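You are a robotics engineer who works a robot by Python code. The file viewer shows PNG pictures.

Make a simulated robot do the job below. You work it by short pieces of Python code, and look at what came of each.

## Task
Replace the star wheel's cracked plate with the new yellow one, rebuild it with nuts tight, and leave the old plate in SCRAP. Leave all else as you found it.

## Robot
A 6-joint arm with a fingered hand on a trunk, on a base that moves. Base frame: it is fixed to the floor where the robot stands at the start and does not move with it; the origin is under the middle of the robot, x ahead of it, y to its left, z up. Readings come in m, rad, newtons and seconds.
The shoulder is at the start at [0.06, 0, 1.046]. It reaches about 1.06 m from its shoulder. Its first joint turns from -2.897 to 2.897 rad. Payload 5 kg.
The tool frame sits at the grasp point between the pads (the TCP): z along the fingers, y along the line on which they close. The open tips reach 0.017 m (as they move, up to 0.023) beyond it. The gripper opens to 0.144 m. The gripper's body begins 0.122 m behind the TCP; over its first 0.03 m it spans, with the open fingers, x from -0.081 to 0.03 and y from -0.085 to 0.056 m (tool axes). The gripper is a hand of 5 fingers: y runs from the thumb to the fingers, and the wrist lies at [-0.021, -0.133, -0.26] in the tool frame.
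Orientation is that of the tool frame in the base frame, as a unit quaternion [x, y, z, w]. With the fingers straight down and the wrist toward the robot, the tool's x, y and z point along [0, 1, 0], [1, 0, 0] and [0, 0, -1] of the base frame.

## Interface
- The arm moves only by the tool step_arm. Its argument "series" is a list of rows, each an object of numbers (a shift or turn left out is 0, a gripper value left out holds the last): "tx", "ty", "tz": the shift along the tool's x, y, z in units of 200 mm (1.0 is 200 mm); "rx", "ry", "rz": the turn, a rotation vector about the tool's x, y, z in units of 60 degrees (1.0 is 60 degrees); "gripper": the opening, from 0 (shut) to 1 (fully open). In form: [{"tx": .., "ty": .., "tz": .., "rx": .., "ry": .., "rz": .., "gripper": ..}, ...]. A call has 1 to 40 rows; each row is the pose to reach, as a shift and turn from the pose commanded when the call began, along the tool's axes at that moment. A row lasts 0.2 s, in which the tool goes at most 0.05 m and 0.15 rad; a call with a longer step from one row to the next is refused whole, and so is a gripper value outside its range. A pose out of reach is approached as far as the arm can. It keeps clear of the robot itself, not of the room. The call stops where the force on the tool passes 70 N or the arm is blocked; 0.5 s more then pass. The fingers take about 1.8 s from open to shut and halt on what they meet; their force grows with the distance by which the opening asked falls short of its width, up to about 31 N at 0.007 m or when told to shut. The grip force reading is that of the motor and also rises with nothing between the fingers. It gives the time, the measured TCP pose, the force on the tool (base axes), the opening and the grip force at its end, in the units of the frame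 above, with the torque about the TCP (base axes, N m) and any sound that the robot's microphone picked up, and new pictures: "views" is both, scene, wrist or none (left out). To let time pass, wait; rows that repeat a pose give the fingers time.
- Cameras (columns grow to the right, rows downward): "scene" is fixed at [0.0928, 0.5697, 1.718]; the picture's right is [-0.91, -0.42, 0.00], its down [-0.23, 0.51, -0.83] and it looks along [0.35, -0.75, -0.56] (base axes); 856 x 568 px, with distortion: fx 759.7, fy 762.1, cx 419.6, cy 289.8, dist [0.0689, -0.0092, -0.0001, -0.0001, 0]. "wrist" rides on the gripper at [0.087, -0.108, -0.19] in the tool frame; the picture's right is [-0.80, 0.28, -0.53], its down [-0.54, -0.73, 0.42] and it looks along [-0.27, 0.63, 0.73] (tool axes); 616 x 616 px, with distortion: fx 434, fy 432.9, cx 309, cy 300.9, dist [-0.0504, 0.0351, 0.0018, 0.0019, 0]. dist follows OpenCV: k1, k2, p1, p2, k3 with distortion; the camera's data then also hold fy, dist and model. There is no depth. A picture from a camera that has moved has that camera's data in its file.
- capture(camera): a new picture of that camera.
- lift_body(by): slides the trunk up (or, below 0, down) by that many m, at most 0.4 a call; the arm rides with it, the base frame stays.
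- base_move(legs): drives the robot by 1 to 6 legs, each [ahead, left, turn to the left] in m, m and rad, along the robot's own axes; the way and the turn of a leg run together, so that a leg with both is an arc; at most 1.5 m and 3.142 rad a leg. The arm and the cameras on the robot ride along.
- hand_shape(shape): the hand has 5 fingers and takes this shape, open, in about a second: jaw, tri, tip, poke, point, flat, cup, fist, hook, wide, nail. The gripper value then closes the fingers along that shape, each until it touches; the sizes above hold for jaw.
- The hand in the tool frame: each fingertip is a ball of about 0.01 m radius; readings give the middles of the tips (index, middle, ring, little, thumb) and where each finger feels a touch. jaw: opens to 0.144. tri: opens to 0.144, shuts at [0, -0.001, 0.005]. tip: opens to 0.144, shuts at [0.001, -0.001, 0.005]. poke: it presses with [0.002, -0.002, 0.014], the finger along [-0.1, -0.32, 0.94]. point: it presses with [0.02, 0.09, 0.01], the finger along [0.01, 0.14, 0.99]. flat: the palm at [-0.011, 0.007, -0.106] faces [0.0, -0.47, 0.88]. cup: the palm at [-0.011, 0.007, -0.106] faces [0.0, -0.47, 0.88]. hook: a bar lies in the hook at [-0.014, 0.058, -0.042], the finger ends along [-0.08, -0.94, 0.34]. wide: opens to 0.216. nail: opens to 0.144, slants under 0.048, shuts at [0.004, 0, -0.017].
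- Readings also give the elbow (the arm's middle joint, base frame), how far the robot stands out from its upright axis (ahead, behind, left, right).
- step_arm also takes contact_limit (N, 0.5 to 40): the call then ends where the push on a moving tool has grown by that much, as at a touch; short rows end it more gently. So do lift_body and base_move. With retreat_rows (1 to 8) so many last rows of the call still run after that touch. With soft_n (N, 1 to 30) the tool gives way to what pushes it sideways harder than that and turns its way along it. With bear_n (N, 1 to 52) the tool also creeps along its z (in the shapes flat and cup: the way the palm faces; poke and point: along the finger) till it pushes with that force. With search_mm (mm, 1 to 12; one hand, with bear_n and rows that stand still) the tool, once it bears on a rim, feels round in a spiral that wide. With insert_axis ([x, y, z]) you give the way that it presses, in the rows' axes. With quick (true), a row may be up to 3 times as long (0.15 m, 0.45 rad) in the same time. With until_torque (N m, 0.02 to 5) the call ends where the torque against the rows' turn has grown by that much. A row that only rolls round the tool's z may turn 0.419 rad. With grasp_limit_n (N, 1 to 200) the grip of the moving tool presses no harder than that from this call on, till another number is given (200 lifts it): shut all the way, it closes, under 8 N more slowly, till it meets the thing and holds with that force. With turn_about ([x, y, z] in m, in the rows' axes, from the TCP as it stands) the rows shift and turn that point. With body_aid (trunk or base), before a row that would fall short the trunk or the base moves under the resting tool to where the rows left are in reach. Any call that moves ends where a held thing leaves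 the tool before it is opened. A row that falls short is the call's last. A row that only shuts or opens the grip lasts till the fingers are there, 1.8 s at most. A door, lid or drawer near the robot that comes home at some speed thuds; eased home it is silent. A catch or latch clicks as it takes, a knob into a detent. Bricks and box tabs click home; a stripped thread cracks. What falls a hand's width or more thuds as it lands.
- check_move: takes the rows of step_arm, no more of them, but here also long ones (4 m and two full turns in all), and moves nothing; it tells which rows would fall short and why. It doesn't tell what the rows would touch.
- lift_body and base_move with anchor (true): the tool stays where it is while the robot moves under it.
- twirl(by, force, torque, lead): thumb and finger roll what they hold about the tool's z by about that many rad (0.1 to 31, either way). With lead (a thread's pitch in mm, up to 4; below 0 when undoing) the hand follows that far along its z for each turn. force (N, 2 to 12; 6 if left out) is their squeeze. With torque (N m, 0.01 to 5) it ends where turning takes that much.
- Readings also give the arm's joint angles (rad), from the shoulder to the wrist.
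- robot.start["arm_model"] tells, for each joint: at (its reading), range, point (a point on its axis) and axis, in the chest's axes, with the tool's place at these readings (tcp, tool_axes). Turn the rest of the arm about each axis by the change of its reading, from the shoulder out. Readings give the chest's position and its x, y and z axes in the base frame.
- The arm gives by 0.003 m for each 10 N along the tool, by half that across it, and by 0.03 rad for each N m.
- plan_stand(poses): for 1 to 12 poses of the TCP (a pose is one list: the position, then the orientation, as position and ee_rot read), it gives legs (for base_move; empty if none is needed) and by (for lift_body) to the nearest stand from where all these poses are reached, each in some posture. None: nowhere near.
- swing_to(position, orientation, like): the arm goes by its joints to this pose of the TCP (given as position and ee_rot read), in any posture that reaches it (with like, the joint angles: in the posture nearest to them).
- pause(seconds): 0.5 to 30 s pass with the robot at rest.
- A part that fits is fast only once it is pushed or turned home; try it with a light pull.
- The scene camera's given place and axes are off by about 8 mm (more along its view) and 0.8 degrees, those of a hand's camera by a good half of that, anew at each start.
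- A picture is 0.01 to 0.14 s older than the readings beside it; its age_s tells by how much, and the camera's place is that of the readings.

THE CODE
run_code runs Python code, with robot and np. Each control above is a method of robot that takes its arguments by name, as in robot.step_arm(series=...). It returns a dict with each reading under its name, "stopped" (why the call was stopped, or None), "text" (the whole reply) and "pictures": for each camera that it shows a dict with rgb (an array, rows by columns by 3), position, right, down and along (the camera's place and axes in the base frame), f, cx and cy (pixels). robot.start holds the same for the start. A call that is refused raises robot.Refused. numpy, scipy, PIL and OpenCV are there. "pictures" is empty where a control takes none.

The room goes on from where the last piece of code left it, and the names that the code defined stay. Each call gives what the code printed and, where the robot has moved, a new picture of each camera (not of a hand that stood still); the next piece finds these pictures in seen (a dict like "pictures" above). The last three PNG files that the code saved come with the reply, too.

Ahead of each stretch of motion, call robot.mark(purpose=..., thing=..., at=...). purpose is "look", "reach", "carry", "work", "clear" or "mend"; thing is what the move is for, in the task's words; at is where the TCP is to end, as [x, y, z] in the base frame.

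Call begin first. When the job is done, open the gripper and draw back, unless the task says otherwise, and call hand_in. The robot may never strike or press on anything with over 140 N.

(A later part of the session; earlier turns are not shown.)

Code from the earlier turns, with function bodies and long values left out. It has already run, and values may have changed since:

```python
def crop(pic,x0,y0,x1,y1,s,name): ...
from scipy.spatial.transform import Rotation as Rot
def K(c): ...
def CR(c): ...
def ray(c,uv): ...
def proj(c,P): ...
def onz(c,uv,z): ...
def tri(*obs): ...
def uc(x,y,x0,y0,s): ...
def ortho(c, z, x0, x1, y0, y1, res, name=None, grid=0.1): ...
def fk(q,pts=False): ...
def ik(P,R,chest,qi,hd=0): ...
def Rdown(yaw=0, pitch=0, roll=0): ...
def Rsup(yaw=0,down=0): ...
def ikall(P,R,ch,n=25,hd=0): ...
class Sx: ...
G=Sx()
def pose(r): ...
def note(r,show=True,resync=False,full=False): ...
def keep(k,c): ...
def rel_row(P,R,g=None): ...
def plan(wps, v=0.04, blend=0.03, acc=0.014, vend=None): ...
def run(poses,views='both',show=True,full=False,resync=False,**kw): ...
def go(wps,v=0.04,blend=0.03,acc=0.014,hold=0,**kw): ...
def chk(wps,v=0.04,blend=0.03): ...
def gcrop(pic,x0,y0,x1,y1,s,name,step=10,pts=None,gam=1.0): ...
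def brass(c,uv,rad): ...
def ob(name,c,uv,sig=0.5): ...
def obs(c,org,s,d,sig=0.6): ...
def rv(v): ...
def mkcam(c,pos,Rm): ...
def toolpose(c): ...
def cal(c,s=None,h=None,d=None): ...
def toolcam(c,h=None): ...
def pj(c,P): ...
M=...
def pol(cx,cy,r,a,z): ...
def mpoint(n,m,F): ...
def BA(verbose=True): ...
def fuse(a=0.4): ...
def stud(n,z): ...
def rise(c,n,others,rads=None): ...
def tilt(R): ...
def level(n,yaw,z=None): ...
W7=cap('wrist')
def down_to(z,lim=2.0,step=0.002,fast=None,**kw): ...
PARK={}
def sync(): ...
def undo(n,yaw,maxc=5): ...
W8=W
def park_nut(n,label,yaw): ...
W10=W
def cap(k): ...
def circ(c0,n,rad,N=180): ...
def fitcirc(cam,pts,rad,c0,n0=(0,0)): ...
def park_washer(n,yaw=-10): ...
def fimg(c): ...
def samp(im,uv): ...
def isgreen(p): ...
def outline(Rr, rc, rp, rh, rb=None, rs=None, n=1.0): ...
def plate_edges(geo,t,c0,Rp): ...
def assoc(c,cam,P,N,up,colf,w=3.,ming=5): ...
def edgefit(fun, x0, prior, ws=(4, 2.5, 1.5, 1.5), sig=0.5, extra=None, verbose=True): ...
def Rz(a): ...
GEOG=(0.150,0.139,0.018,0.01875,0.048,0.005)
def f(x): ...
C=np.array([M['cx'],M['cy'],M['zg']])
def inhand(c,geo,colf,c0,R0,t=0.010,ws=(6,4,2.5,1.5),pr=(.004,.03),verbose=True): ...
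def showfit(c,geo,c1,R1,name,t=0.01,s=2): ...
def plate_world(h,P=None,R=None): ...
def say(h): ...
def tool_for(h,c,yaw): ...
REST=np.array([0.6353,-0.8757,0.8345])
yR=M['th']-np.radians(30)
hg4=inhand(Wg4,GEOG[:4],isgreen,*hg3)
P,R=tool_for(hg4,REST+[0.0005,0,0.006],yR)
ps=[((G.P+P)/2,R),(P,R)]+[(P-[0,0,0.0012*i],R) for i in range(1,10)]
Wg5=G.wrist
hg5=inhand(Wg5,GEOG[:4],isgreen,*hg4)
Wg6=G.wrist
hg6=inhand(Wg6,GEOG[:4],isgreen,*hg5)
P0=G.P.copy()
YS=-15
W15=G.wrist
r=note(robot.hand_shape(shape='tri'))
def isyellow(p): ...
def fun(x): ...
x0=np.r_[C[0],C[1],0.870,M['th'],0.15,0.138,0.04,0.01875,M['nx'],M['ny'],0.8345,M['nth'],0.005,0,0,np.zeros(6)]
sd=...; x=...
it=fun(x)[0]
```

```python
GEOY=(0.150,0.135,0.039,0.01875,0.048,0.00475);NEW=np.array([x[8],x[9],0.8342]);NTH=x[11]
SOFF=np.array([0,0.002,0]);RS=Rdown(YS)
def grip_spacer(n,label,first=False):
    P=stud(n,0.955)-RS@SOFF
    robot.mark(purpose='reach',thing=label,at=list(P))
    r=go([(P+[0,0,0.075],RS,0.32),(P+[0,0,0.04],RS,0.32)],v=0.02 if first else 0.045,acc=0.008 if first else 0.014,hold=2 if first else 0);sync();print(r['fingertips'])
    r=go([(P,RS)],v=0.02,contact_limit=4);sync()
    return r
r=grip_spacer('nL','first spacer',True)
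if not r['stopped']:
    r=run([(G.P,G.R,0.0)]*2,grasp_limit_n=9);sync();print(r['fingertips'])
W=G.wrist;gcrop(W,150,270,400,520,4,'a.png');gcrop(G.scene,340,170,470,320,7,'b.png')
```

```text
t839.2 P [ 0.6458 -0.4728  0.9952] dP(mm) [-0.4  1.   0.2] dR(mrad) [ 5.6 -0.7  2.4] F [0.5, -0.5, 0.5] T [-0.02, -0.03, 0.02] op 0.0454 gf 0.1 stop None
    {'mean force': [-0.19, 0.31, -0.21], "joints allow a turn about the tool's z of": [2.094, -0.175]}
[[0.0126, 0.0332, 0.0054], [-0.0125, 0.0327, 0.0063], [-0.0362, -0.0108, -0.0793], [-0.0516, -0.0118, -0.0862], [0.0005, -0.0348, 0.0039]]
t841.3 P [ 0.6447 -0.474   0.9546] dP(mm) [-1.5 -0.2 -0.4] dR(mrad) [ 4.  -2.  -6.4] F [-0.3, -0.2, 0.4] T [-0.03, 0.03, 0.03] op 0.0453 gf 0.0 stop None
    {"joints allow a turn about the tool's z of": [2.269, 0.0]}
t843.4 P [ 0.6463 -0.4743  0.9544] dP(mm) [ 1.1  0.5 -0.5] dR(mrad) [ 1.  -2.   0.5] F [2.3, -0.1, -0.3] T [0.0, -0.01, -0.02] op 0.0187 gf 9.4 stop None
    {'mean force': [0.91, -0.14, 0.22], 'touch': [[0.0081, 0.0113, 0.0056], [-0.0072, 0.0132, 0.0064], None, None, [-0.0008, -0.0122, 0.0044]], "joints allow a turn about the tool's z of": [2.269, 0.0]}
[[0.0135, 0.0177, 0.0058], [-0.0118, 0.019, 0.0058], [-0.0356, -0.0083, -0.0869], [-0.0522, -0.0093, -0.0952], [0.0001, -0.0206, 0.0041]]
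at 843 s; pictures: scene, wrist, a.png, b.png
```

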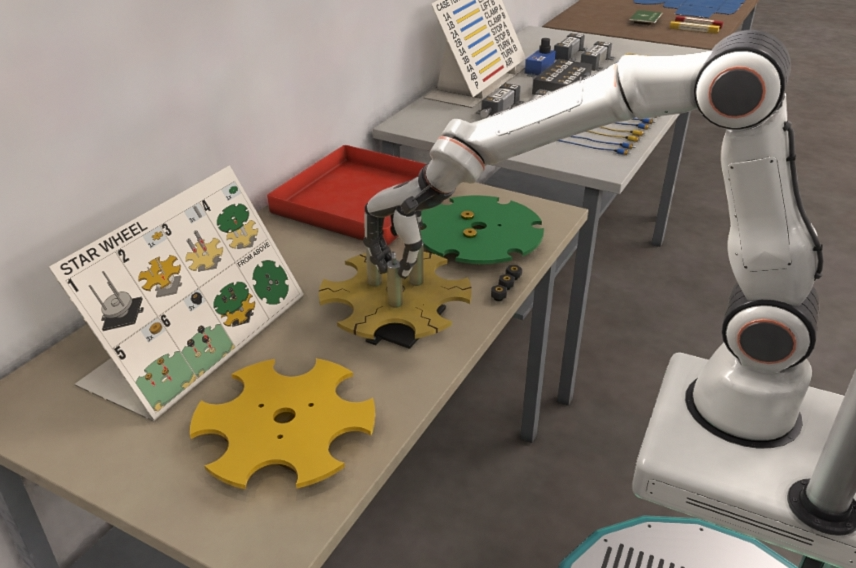

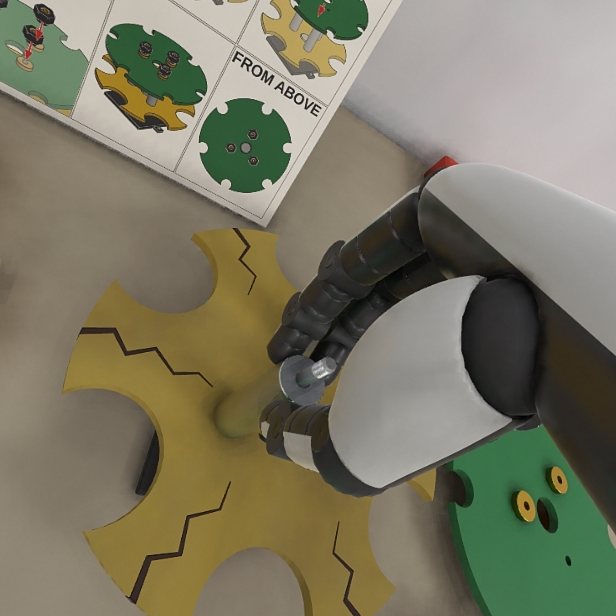

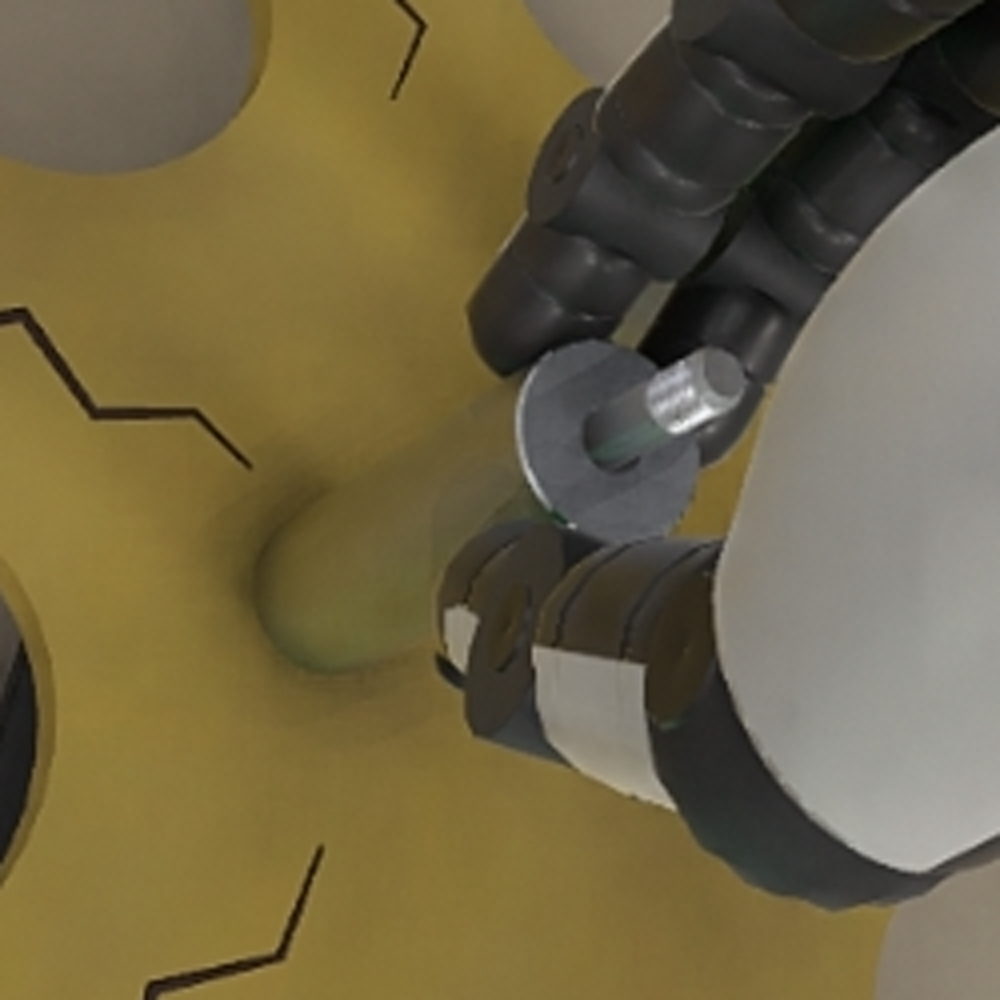

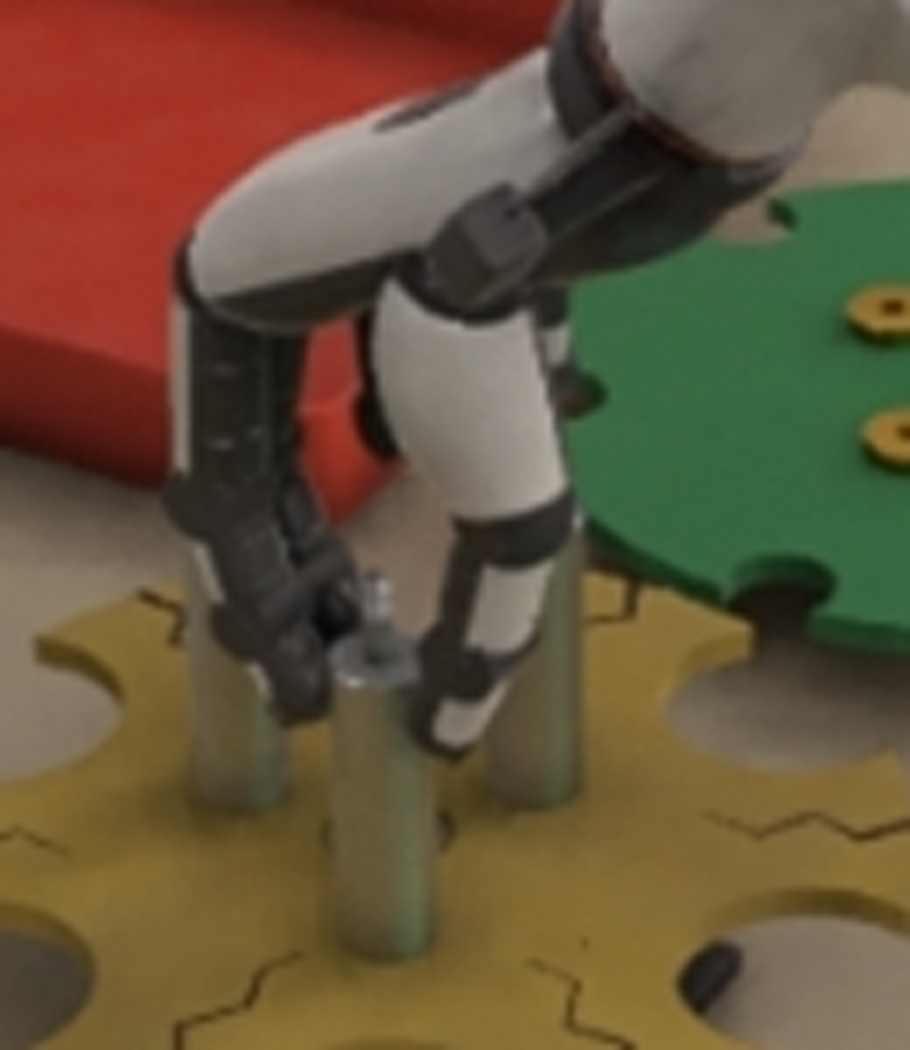

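```python
def sync(ap=0.7,ar=0.45):
    c=G.wrist
    G.Pa,G.Ra=toolpose(c) if np.allclose(c['P'],G.r['position']) else pose(G.r)
    if G.r.get('stopped'): ap=ar=1
    G.P=G.P+ap*(G.Pa-G.P);G.R=rv(ar*Rot.from_matrix(G.Ra@G.R.T).as_rotvec())@G.R
def plate_world(h,P=None,R=None):
    P=G.Pa if P is None else P;R=G.Ra if R is None else R
    return P+R@h[0],R@h[1]
SPP={'nL':(0.54,-0.285),'nR':(0.55,-0.332),'nB':(0.535,-0.378)}
def lift_spacer(n,label):
    robot.mark(purpose='carry',thing=label,at=[*SPP[n],0.885])
    P0=G.P+[0.0004,0,0];P=np.r_[SPP[n],0.897]-RS@SOFF
    ps=plan([(P0+[0,0,0.13],G.R)],v=0.016,acc=0.006)
    r=run(ps);sync();return r
r=lift_spacer('nL','first spacer');print(r['fingertips'])
W=G.wrist;gcrop(W,150,270,400,520,4,'a.png');gcrop(G.scene,330,130,470,320,6,'b.png')
```

```text
t845.9 P [ 0.6468 -0.4735  1.0862] dP(mm) [-0.3  0.5  1.5] dR(mrad) [-1.3  0.5 -0.2] F [1.0, 0.9, -1.4] T [-0.02, -0.02, 0.01] op 0.0185 gf 9.6 stop None
    {'touch': [[0.0082, 0.0122, 0.0056], [-0.006, 0.0133, 0.0062], None, None, [-0.0011, -0.0116, 0.0039]], "joints allow a turn about the tool's z of": [1.745, -2.094]}
[[0.0135, 0.0177, 0.0058], [-0.0118, 0.019, 0.0058], [-0.0363, -0.0067, -0.0927], [-0.0533, -0.0083, -0.1006], [0.0001, -0.0206, 0.0041]]
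at 846 s; pictures: scene, wrist, a.png, b.png
```

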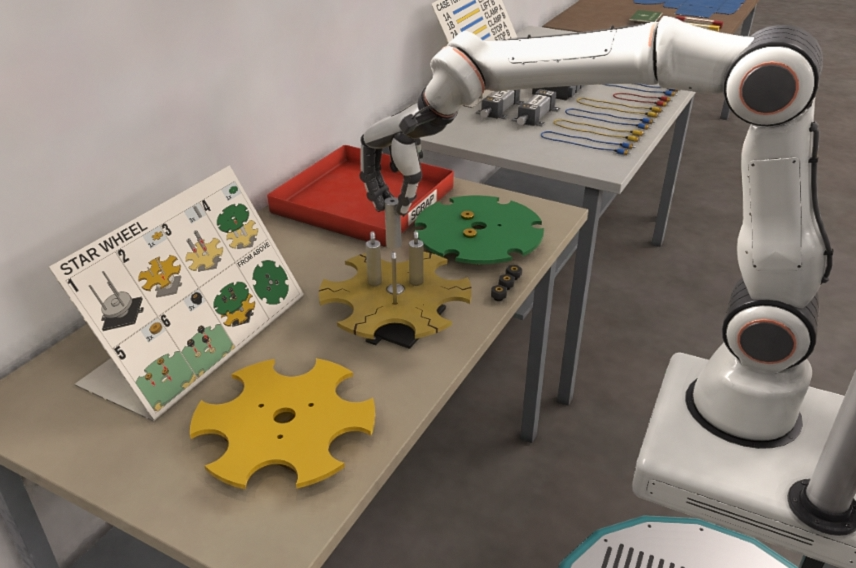

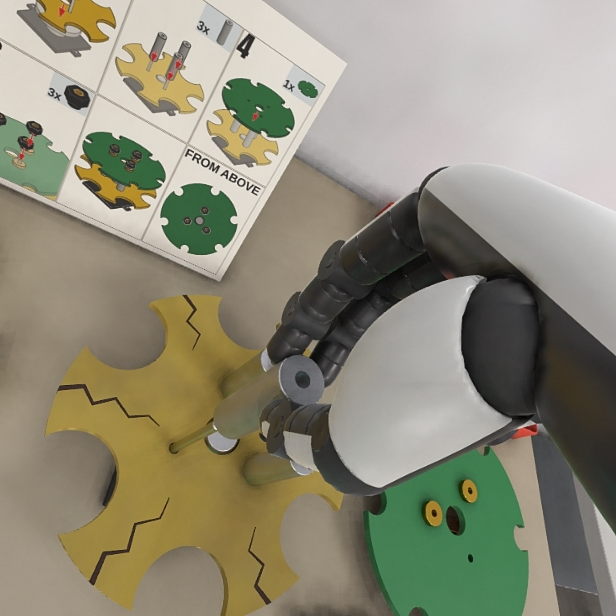

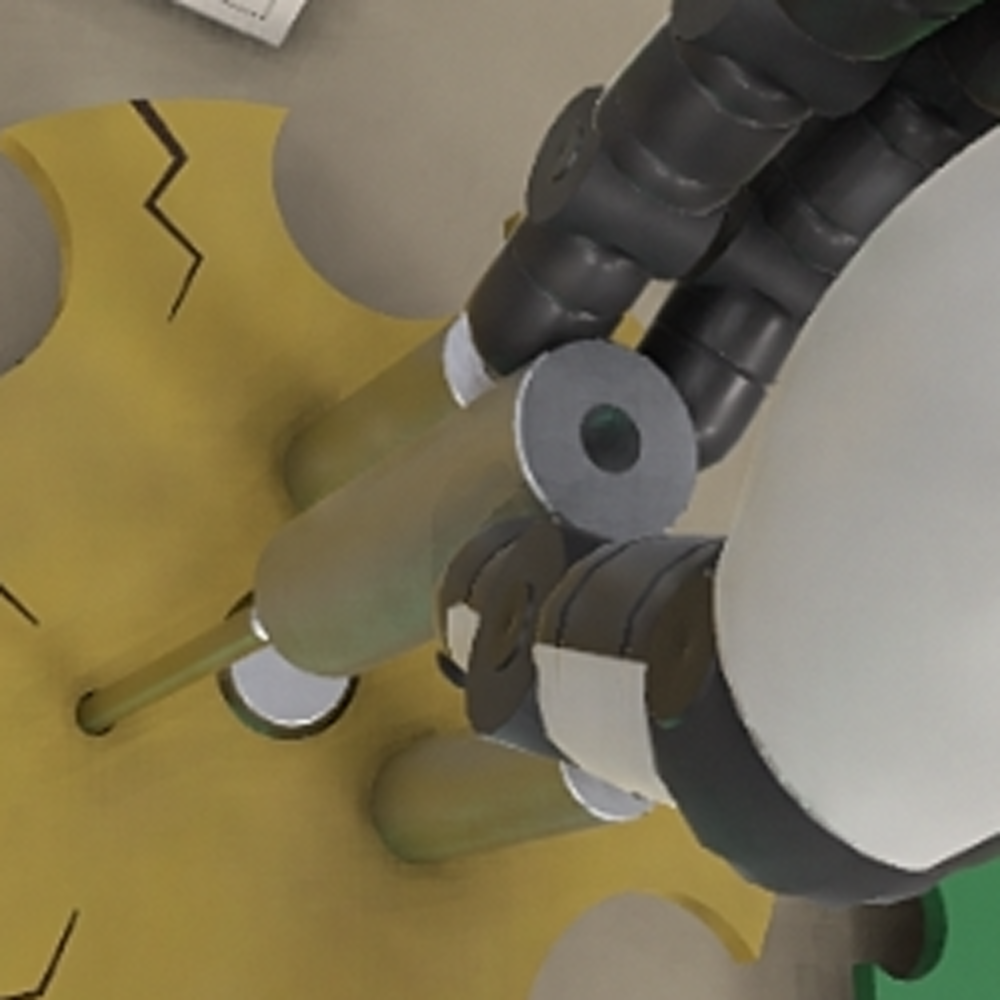

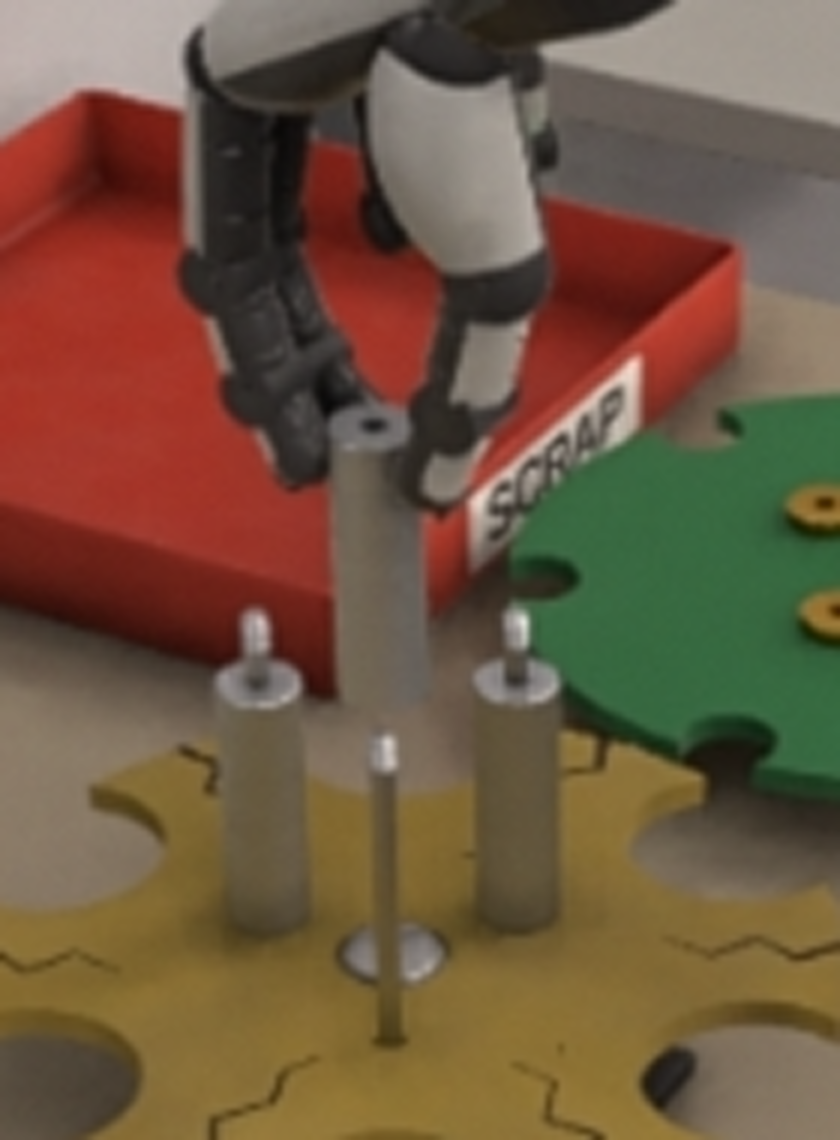

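```python
Wsp_ref=W
def stand_spacer(n):
    P=np.r_[SPP[n],0.896]-RS@SOFF
    r=go([(np.r_[P[:2],G.P[2]],RS),(P,RS)],v=0.04,acc=0.01,blend=0.07);sync()
    if r['stopped']: return r
    r=down_to(0.880,lim=2.5,step=0.0012,fast=0.888);sync();return r
r=stand_spacer('nL');print(r['joint angles'])
W=G.wrist;gcrop(W,150,270,400,520,4,'a.png');gcrop(G.scene,370,250,500,410,6,'b.png')
```

```text
t849.3 P [ 0.5367 -0.2854  0.8943] dP(mm) [-1.4 -0.9 -1.7] dR(mrad) [-2.1  6.   0.8] F [0.4, -0.1, -0.6] T [-0.02, 0.02, -0.03] op 0.0176 gf 8.7 stop None
    {'touch': [[0.0089, 0.0127, 0.0054], [-0.0066, 0.0135, 0.0057], None, None, [-0.0008, -0.0124, 0.0043]], "joints allow a turn about the tool's z of": [3.316, -0.349]}
t851.3 P [ 0.5365 -0.2844  0.8863] dP(mm) [0. 0. 0.] dR(mrad) [0. 0. 0.] F [-0.6, -0.2, -0.8] T [-0.01, 0.01, 0.05] op 0.018 gf 8.9 stop stopped in row 7: the force on the tool changed by as much as was asked; the commanded pose now lies on the row's line, as far along as the tool got
    {'touch': [[0.0089, 0.011, 0.0048], [-0.0058, 0.0131, 0.0052], None, None, [0.0005, -0.0121, 0.0041]], "joints allow a turn about the tool's z of": [3.316, -0.349], 'stopped in row 7': "the force on the tool changed by as much as was asked; the commanded pose now lies on the row's line, as far along as the tool got"}
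[-0.452, 0.152, 0.0, 2.145, -1.07, 0.595, 1.297]
at 851 s; pictures: scene, wrist, a.png, b.png
```

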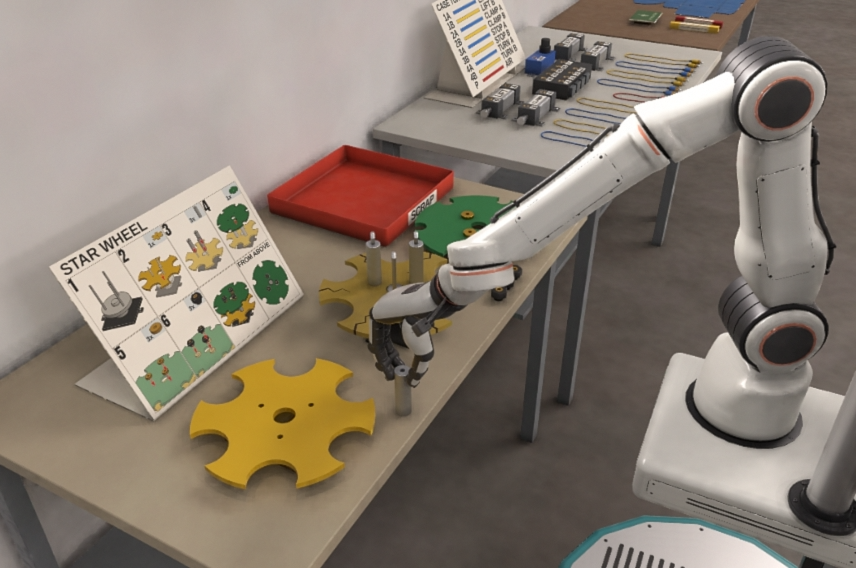

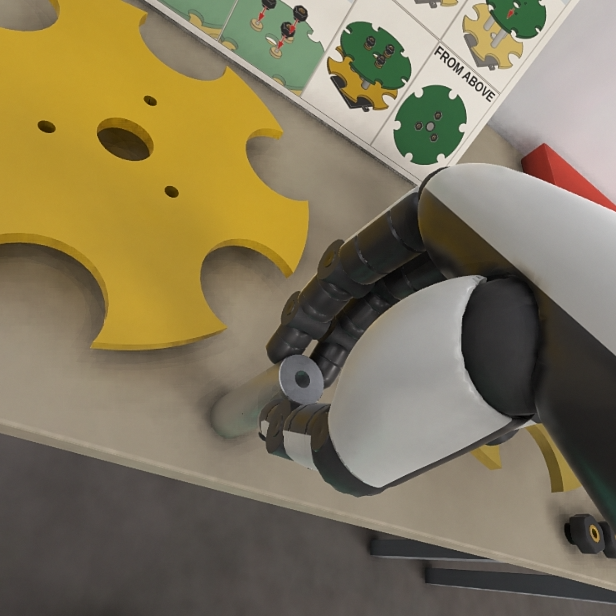

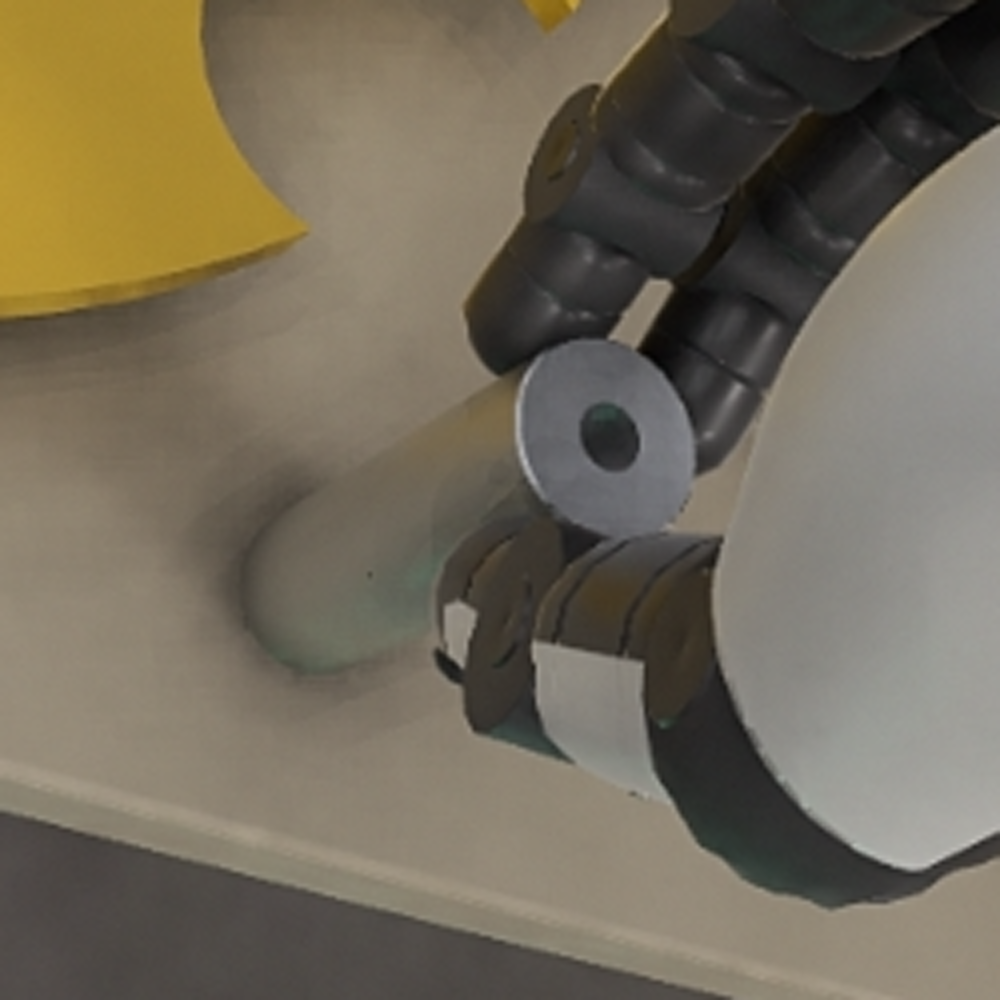

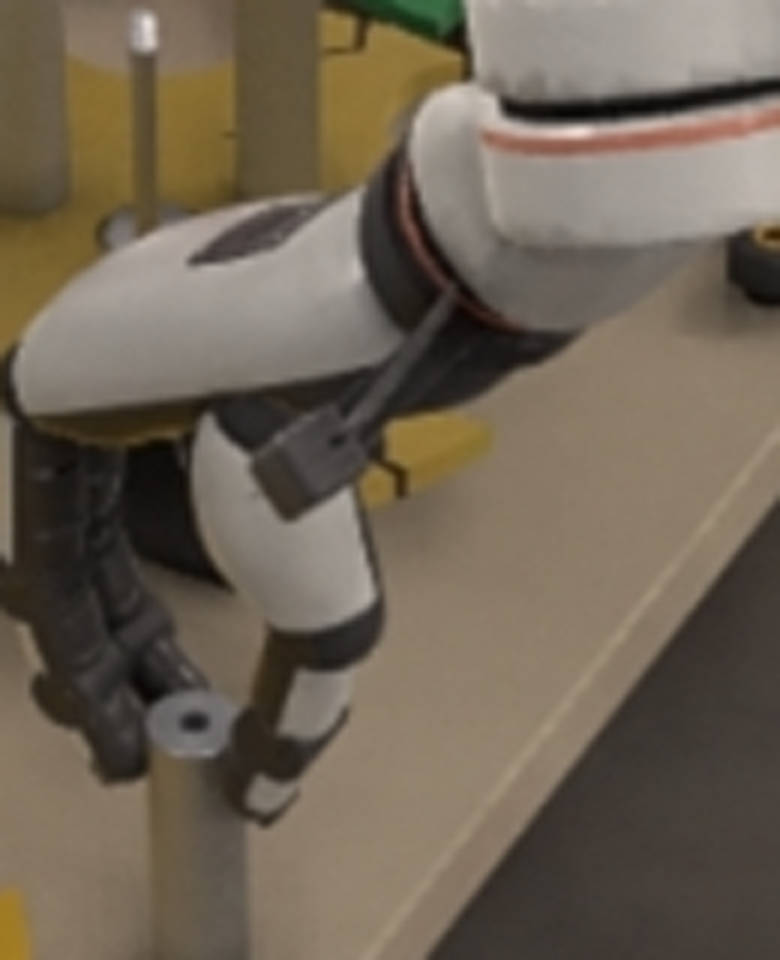

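```python
def let_go(label,g=0.32):
    robot.mark(purpose='clear',thing=label,at=list(G.P+[0,0,0.04]))
    r=run([(G.P,G.R,g)],views=None);return r
def grip_spacer(n,label):
    P=stud(n,0.955)-RS@SOFF+[0.0004,0,0]
    robot.mark(purpose='reach',thing=label,at=list(P))
    P0=G.P.copy()
    r=go([(P0+[0,0,0.035],G.R),(np.r_[P0[:2],1.03],RS),(P+[0,0,0.08],RS),(P+[0,0,0.035],RS)],v=0.045,blend=0.05);sync()
    r=go([(P,RS)],v=0.02,contact_limit=4,views=None);sync()
    if not r['stopped']: r=run([(G.P,G.R,0.0)]*2,grasp_limit_n=9);sync()
    return r
PARK['sL']=G.P.copy();Wn1=G.wrist
let_go('first spacer')
r=grip_spacer('nR','second spacer')
W=G.wrist;gcrop(W,150,270,400,520,4,'a.png');gcrop(G.scene,340,170,480,430,4,'b.png')
```

```text
t853.0 P [ 0.5367 -0.2849  0.8865] dP(mm) [ 0.7 -0.2  0.5] dR(mrad) [-0.2 -0.6 -1.7] F [0.0, 0.2, -0.5] T [-0.01, 0.03, -0.02] op 0.0456 gf 0.1 stop None
    {'mean force': [0.03, -0.04, -0.1], "joints allow a turn about the tool's z of": [3.316, -0.349]}
t856.3 P [ 0.6406 -0.5573  0.9889] dP(mm) [-0.3 -0.6 -1.1] dR(mrad) [ 1.2 -1.6  0.8] F [0.1, -1.1, 0.1] T [-0.04, -0.03, 0.02] op 0.0456 gf 0.0 stop None
    {"joints allow a turn about the tool's z of": [2.269, 0.0]}
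t858.1 P [ 0.6407 -0.558   0.9563] dP(mm) [-0.2 -1.3  1.3] dR(mrad) [-0.4 -2.8  0.8] F [0.7, 0.0, 0.1] T [0.0, 0.0, 0.02] op 0.0456 gf 0.1 stop None
    {"joints allow a turn about the tool's z of": [0.0, 0.0]}
t859.8 P [ 0.6409 -0.5576  0.956 ] dP(mm) [0.1 0.  0.1] dR(mrad) [-0.2 -1.5  0.4] F [2.5, -1.3, -0.6] T [0.02, 0.01, -0.03] op 0.0172 gf 6.3 stop None
    {'mean force': [0.88, -0.35, 0.15], 'touch': [[0.0084, 0.0112, 0.006], [-0.0074, 0.012, 0.0061], None, None, [-0.0021, -0.0129, 0.0037]], "joints allow a turn about the tool's z of": [0.0, 0.0]}
at 860 s; pictures: scene, wrist, a.png, b.png
```

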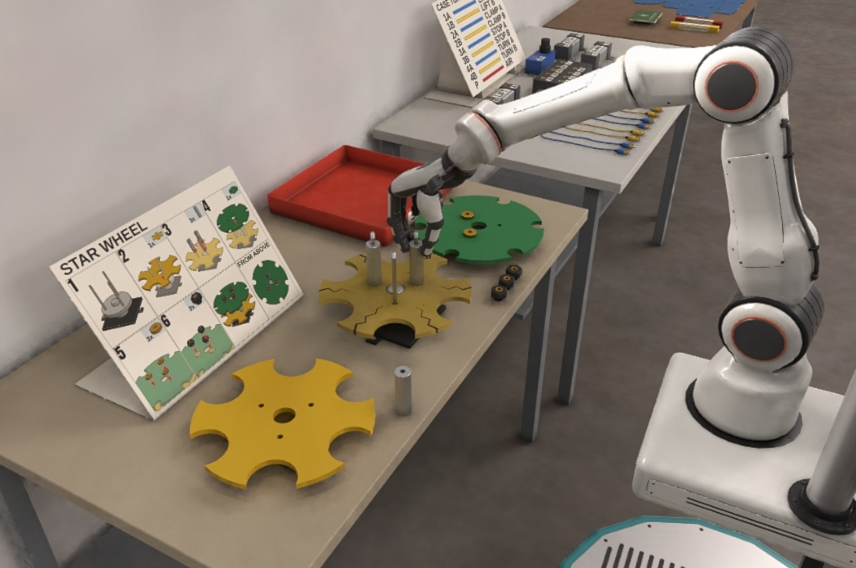

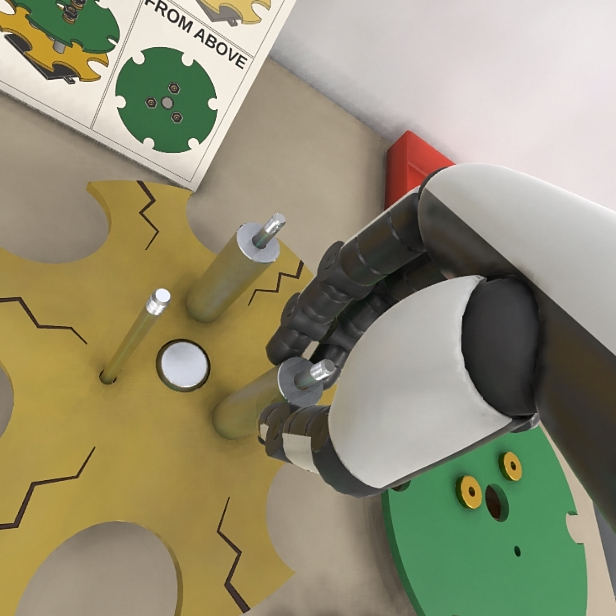

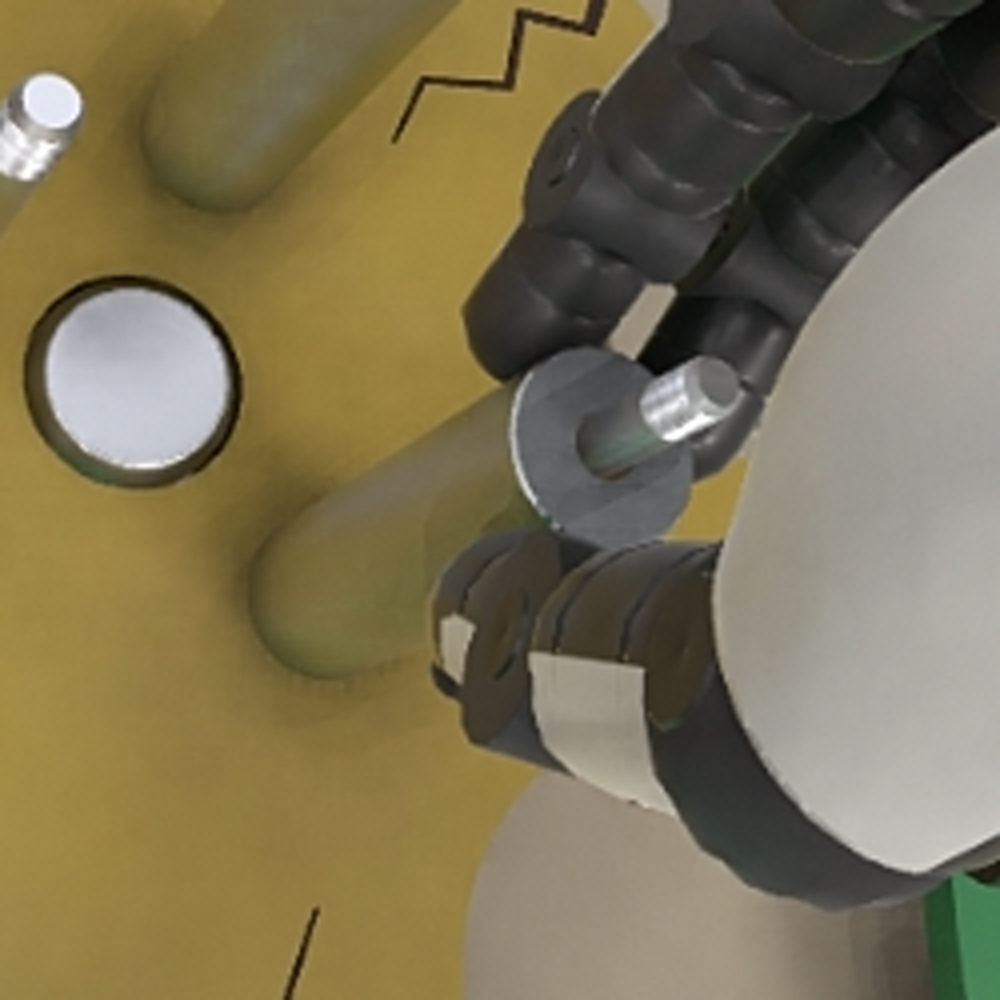

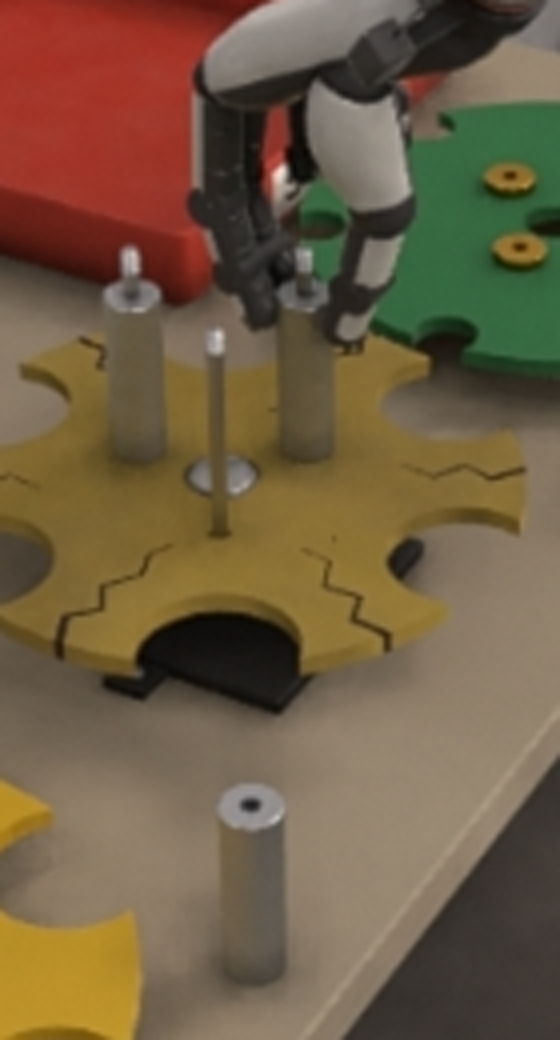

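```python
Wo1=G.wrist
def lift_spacer(n,label,dx=0.0):
    robot.mark(purpose='carry',thing=label,at=[*SPP[n],0.885])
    P0=G.P+[dx,0,0]
    r=run(plan([(P0+[0,0,0.008],G.R),(P0+[0,0,0.132],G.R)],v=0.016,acc=0.006));sync();return r
r=lift_spacer('nR','second spacer',0.001);W=G.wrist;gcrop(W,150,270,400,520,4,'c.png')
if r['grip_force']>4 and not r['stopped']: r=stand_spacer('nR')
W=G.wrist;gcrop(W,150,270,400,520,4,'a.png');gcrop(G.scene,360,260,490,430,6,'b.png')
```

```text
t862.5 P [ 0.6418 -0.5565  1.0879] dP(mm) [-0.6  1.4  0.4] dR(mrad) [-0.2 -1.   0.1] F [-0.3, 0.5, -0.6] T [-0.02, -0.01, 0.02] op 0.017 gf 9.6 stop None
    {'touch': [[0.0078, 0.0107, 0.0055], [-0.0068, 0.013, 0.0062], None, None, [-0.0009, -0.014, 0.0046]], "joints allow a turn about the tool's z of": [1.92, -1.92]}
t865.9 P [ 0.5484 -0.3305  0.8956] dP(mm) [ 0.3  1.  -0.4] dR(mrad) [-0.4 -2.8  0.8] F [0.4, -0.3, -0.5] T [0.01, 0.01, -0.03] op 0.017 gf 8.8 stop None
    {'touch': [[0.0087, 0.0106, 0.0057], [-0.0071, 0.0118, 0.0072], None, None, [-0.0008, -0.0133, 0.0042]], "joints allow a turn about the tool's z of": [3.316, -0.175]}
t867.7 P [ 0.5468 -0.331   0.8863] dP(mm) [0. 0. 0.] dR(mrad) [0. 0. 0.] F [0.2, 0.3, -0.6] T [0.02, -0.03, 0.0] op 0.017 gf 9.2 stop stopped in row 7: the force on the tool changed by as much as was asked; the commanded pose now lies on the row's line, as far along as the tool got
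    {'touch': [[0.0077, 0.011, 0.0061], [-0.0076, 0.012, 0.0057], None, None, [-0.0011, -0.0124, 0.0038]], "joints allow a turn about the tool's z of": [3.316, -0.175], 'stopped in row 7': "the force on the tool changed by as much as was asked; the commanded pose now lies on the row's line, as far along as the tool got"}
at 868 s; pictures: scene, wrist, c.png, a.png, b.png
```

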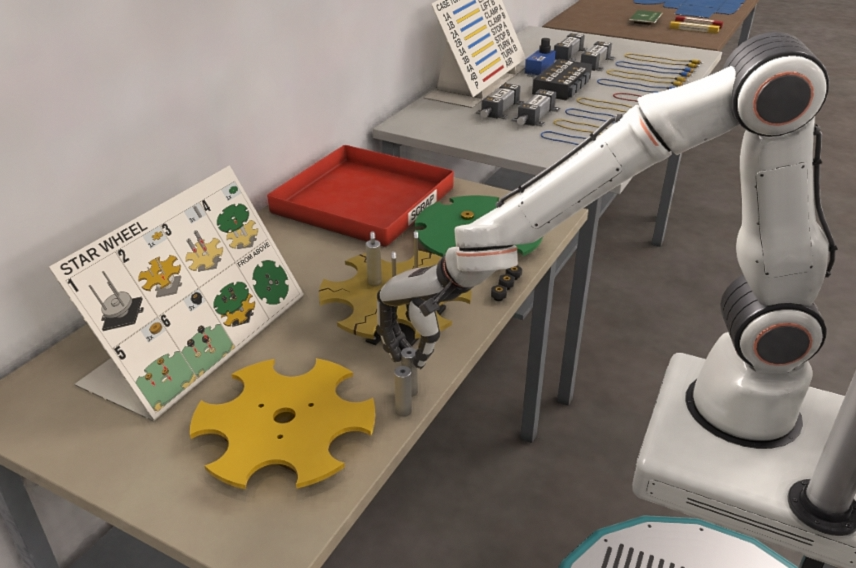

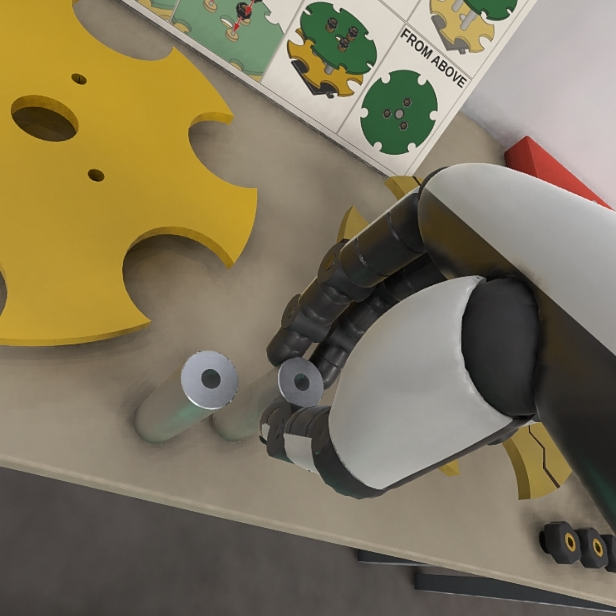

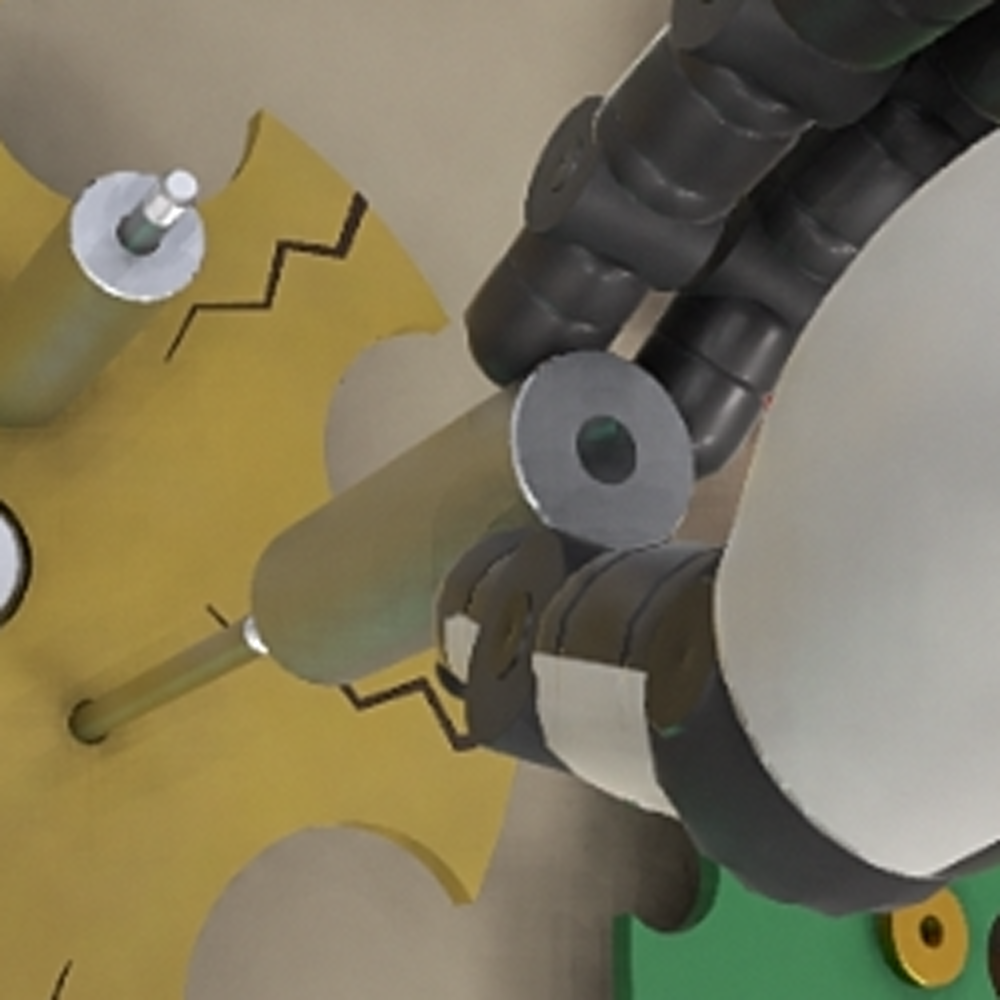

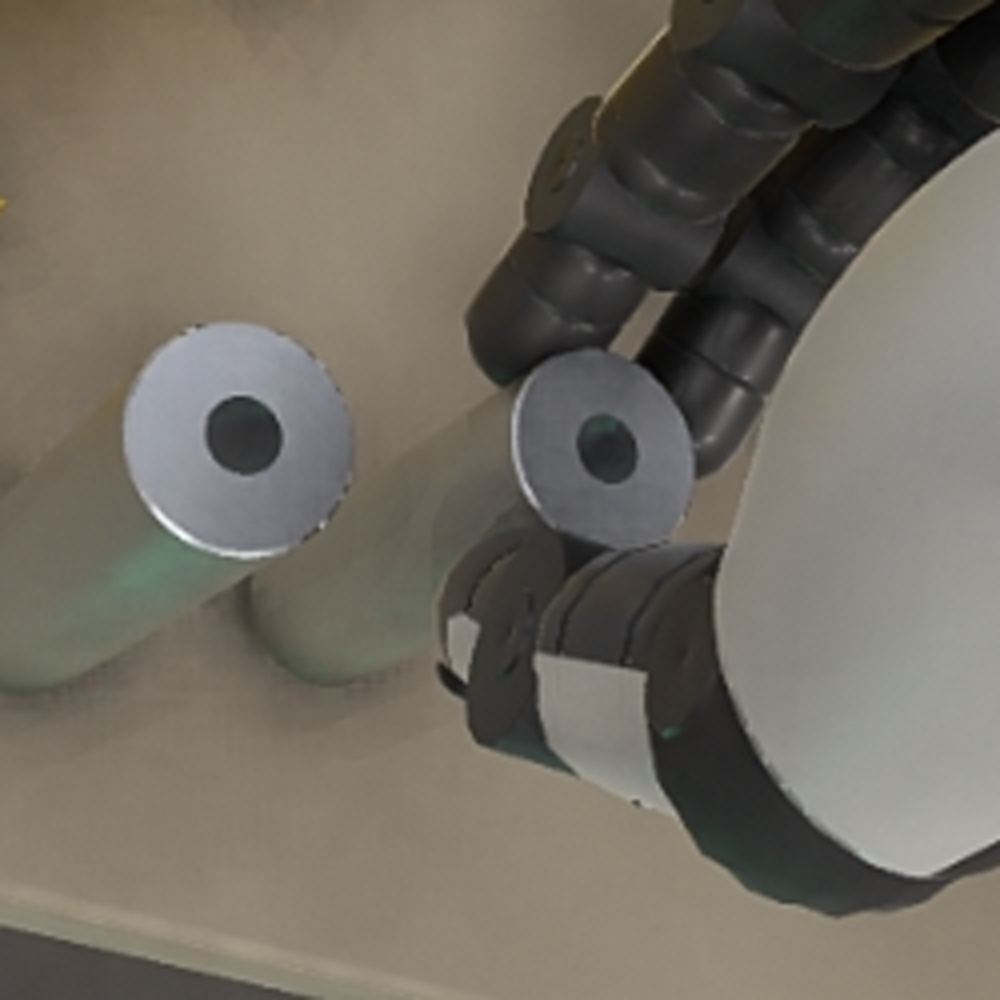

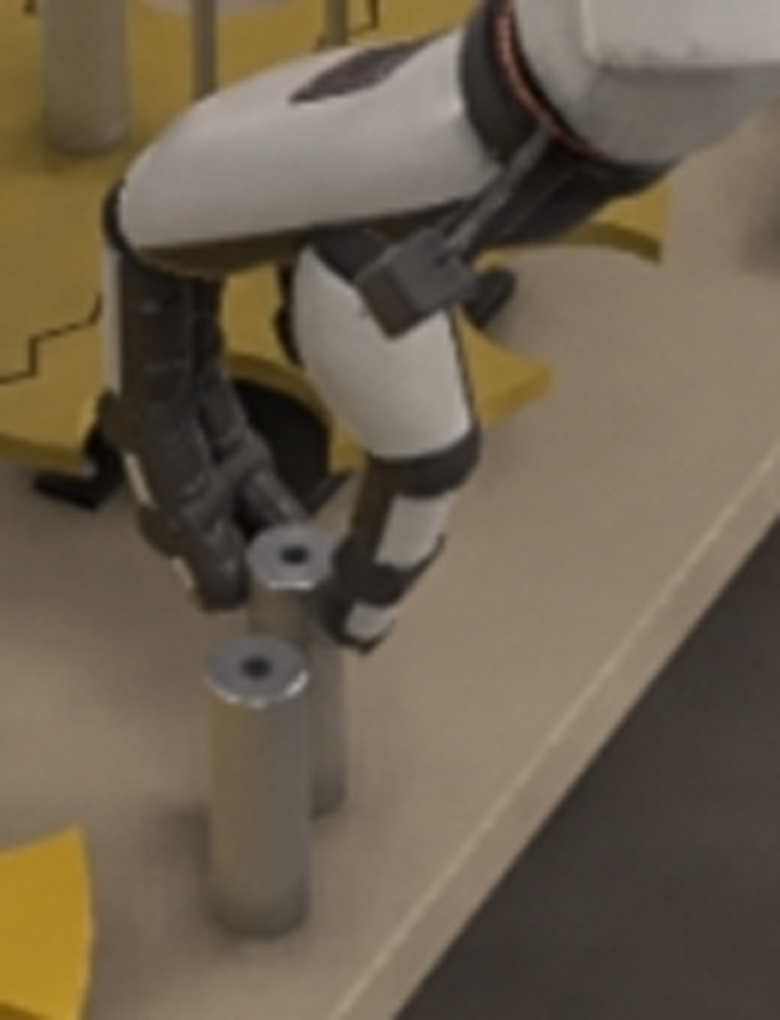

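```python
PARK['sR']=G.P.copy();Wn2=G.wrist;SOFF=np.array([0,0.0012,0])
let_go('second spacer')
r=grip_spacer('nB','third spacer');Wo2=G.wrist;gcrop(Wo2,100,270,400,616,3,'c.png')
if not r['stopped'] and all(r['touch'][i] is not None for i in (0,1,4)):
    r=lift_spacer('nB','third spacer',0.0)
    if r['grip_force']>4 and not r['stopped']: r=stand_spacer('nB')
W=G.wrist;gcrop(W,100,270,400,520,4,'a.png');gcrop(G.scene,360,260,490,430,6,'b.png')
```

```text
t869.4 P [ 0.5468 -0.331   0.8864] dP(mm) [-0.8  0.4  1.2] dR(mrad) [-0.3 -0.6 -0.8] F [-0.4, 0.5, -0.8] T [-0.02, -0.02, 0.03] op 0.0444 gf 0.0 stop None
    {'mean force': [0.26, -0.33, -0.03], "joints allow a turn about the tool's z of": [3.316, -0.175]}
t872.5 P [ 0.7161 -0.5204  0.9898] dP(mm) [-0.3 -0.  -0.2] dR(mrad) [ 1.2 -1.6  0.8] F [0.2, 0.1, 0.1] T [0.03, -0.01, 0.0] op 0.0444 gf 0.2 stop None
    {"joints allow a turn about the tool's z of": [1.745, -1.745]}
t874.3 P [ 0.7172 -0.5193  0.9556] dP(mm) [0.8 1.1 0.6] dR(mrad) [-0.4 -2.8  0.8] F [0.0, 0.1, -0.4] T [-0.01, 0.01, 0.07] op 0.0444 gf 0.0 stop None
    {"joints allow a turn about the tool's z of": [1.745, 0.0]}
t876.2 P [ 0.7172 -0.5194  0.9555] dP(mm) [0.2 0.2 0.1] dR(mrad) [-0.2 -1.5  0.4] F [-0.1, -0.3, -0.8] T [0.02, -0.02, -0.02] op 0.0192 gf 9.5 stop None
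    {'mean force': [0.05, 0.05, 0.09], 'touch': [[0.0079, 0.0097, 0.0051], [-0.0072, 0.0126, 0.0044], None, None, [-0.0015, -0.013, 0.0039]], "joints allow a turn about the tool's z of": [1.745, 0.0]}
t878.8 P [ 0.7165 -0.5207  1.0885] dP(mm) [-0.4 -1.1  0.8] dR(mrad) [-1.8  7.7  0.1] F [0.1, 0.8, -2.0] T [0.02, 0.02, -0.02] op 0.017 gf 9.3 stop None
    {'touch': [[0.0086, 0.0097, 0.006], [-0.0069, 0.0117, 0.005], None, None, [-0.0014, -0.013, 0.0041]], "joints allow a turn about the tool's z of": [1.396, -1.396]}
t882.2 P [ 0.5346 -0.3768  0.895 ] dP(mm) [ 0.8  0.9 -1. ] dR(mrad) [-1.2  1.6 -4.8] F [0.5, 0.4, -0.9] T [0.0, 0.02, 0.0] op 0.017 gf 9.1 stop None
    {'touch': [[0.0086, 0.0109, 0.0066], [-0.0065, 0.0115, 0.0066], None, None, [0.0001, -0.0135, 0.0047]], "joints allow a turn about the tool's z of": [3.316, -0.175]}
t884.2 P [ 0.5336 -0.3762  0.8857] dP(mm) [0. 0. 0.] dR(mrad) [0. 0. 0.] F [0.0, 0.1, -0.3] T [0.04, -0.02, 0.03] op 0.0175 gf 9.3 stop stopped in row 7: the force on the tool changed by as much as was asked; the commanded pose now lies on the row's line, as far along as the tool got
    {'touch': [[0.0073, 0.0104, 0.0057], [-0.0066, 0.0119, 0.0054], None, None, [-0.0004, -0.013, 0.0043]], "joints allow a turn about the tool's z of": [3.316, -0.175], 'stopped in row 7': "the force on the tool changed by as much as was asked; the commanded pose now lies on the row's line, as far along as the tool got"}
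at 884 s; pictures: scene, wrist, c.png, a.png, b.png
```

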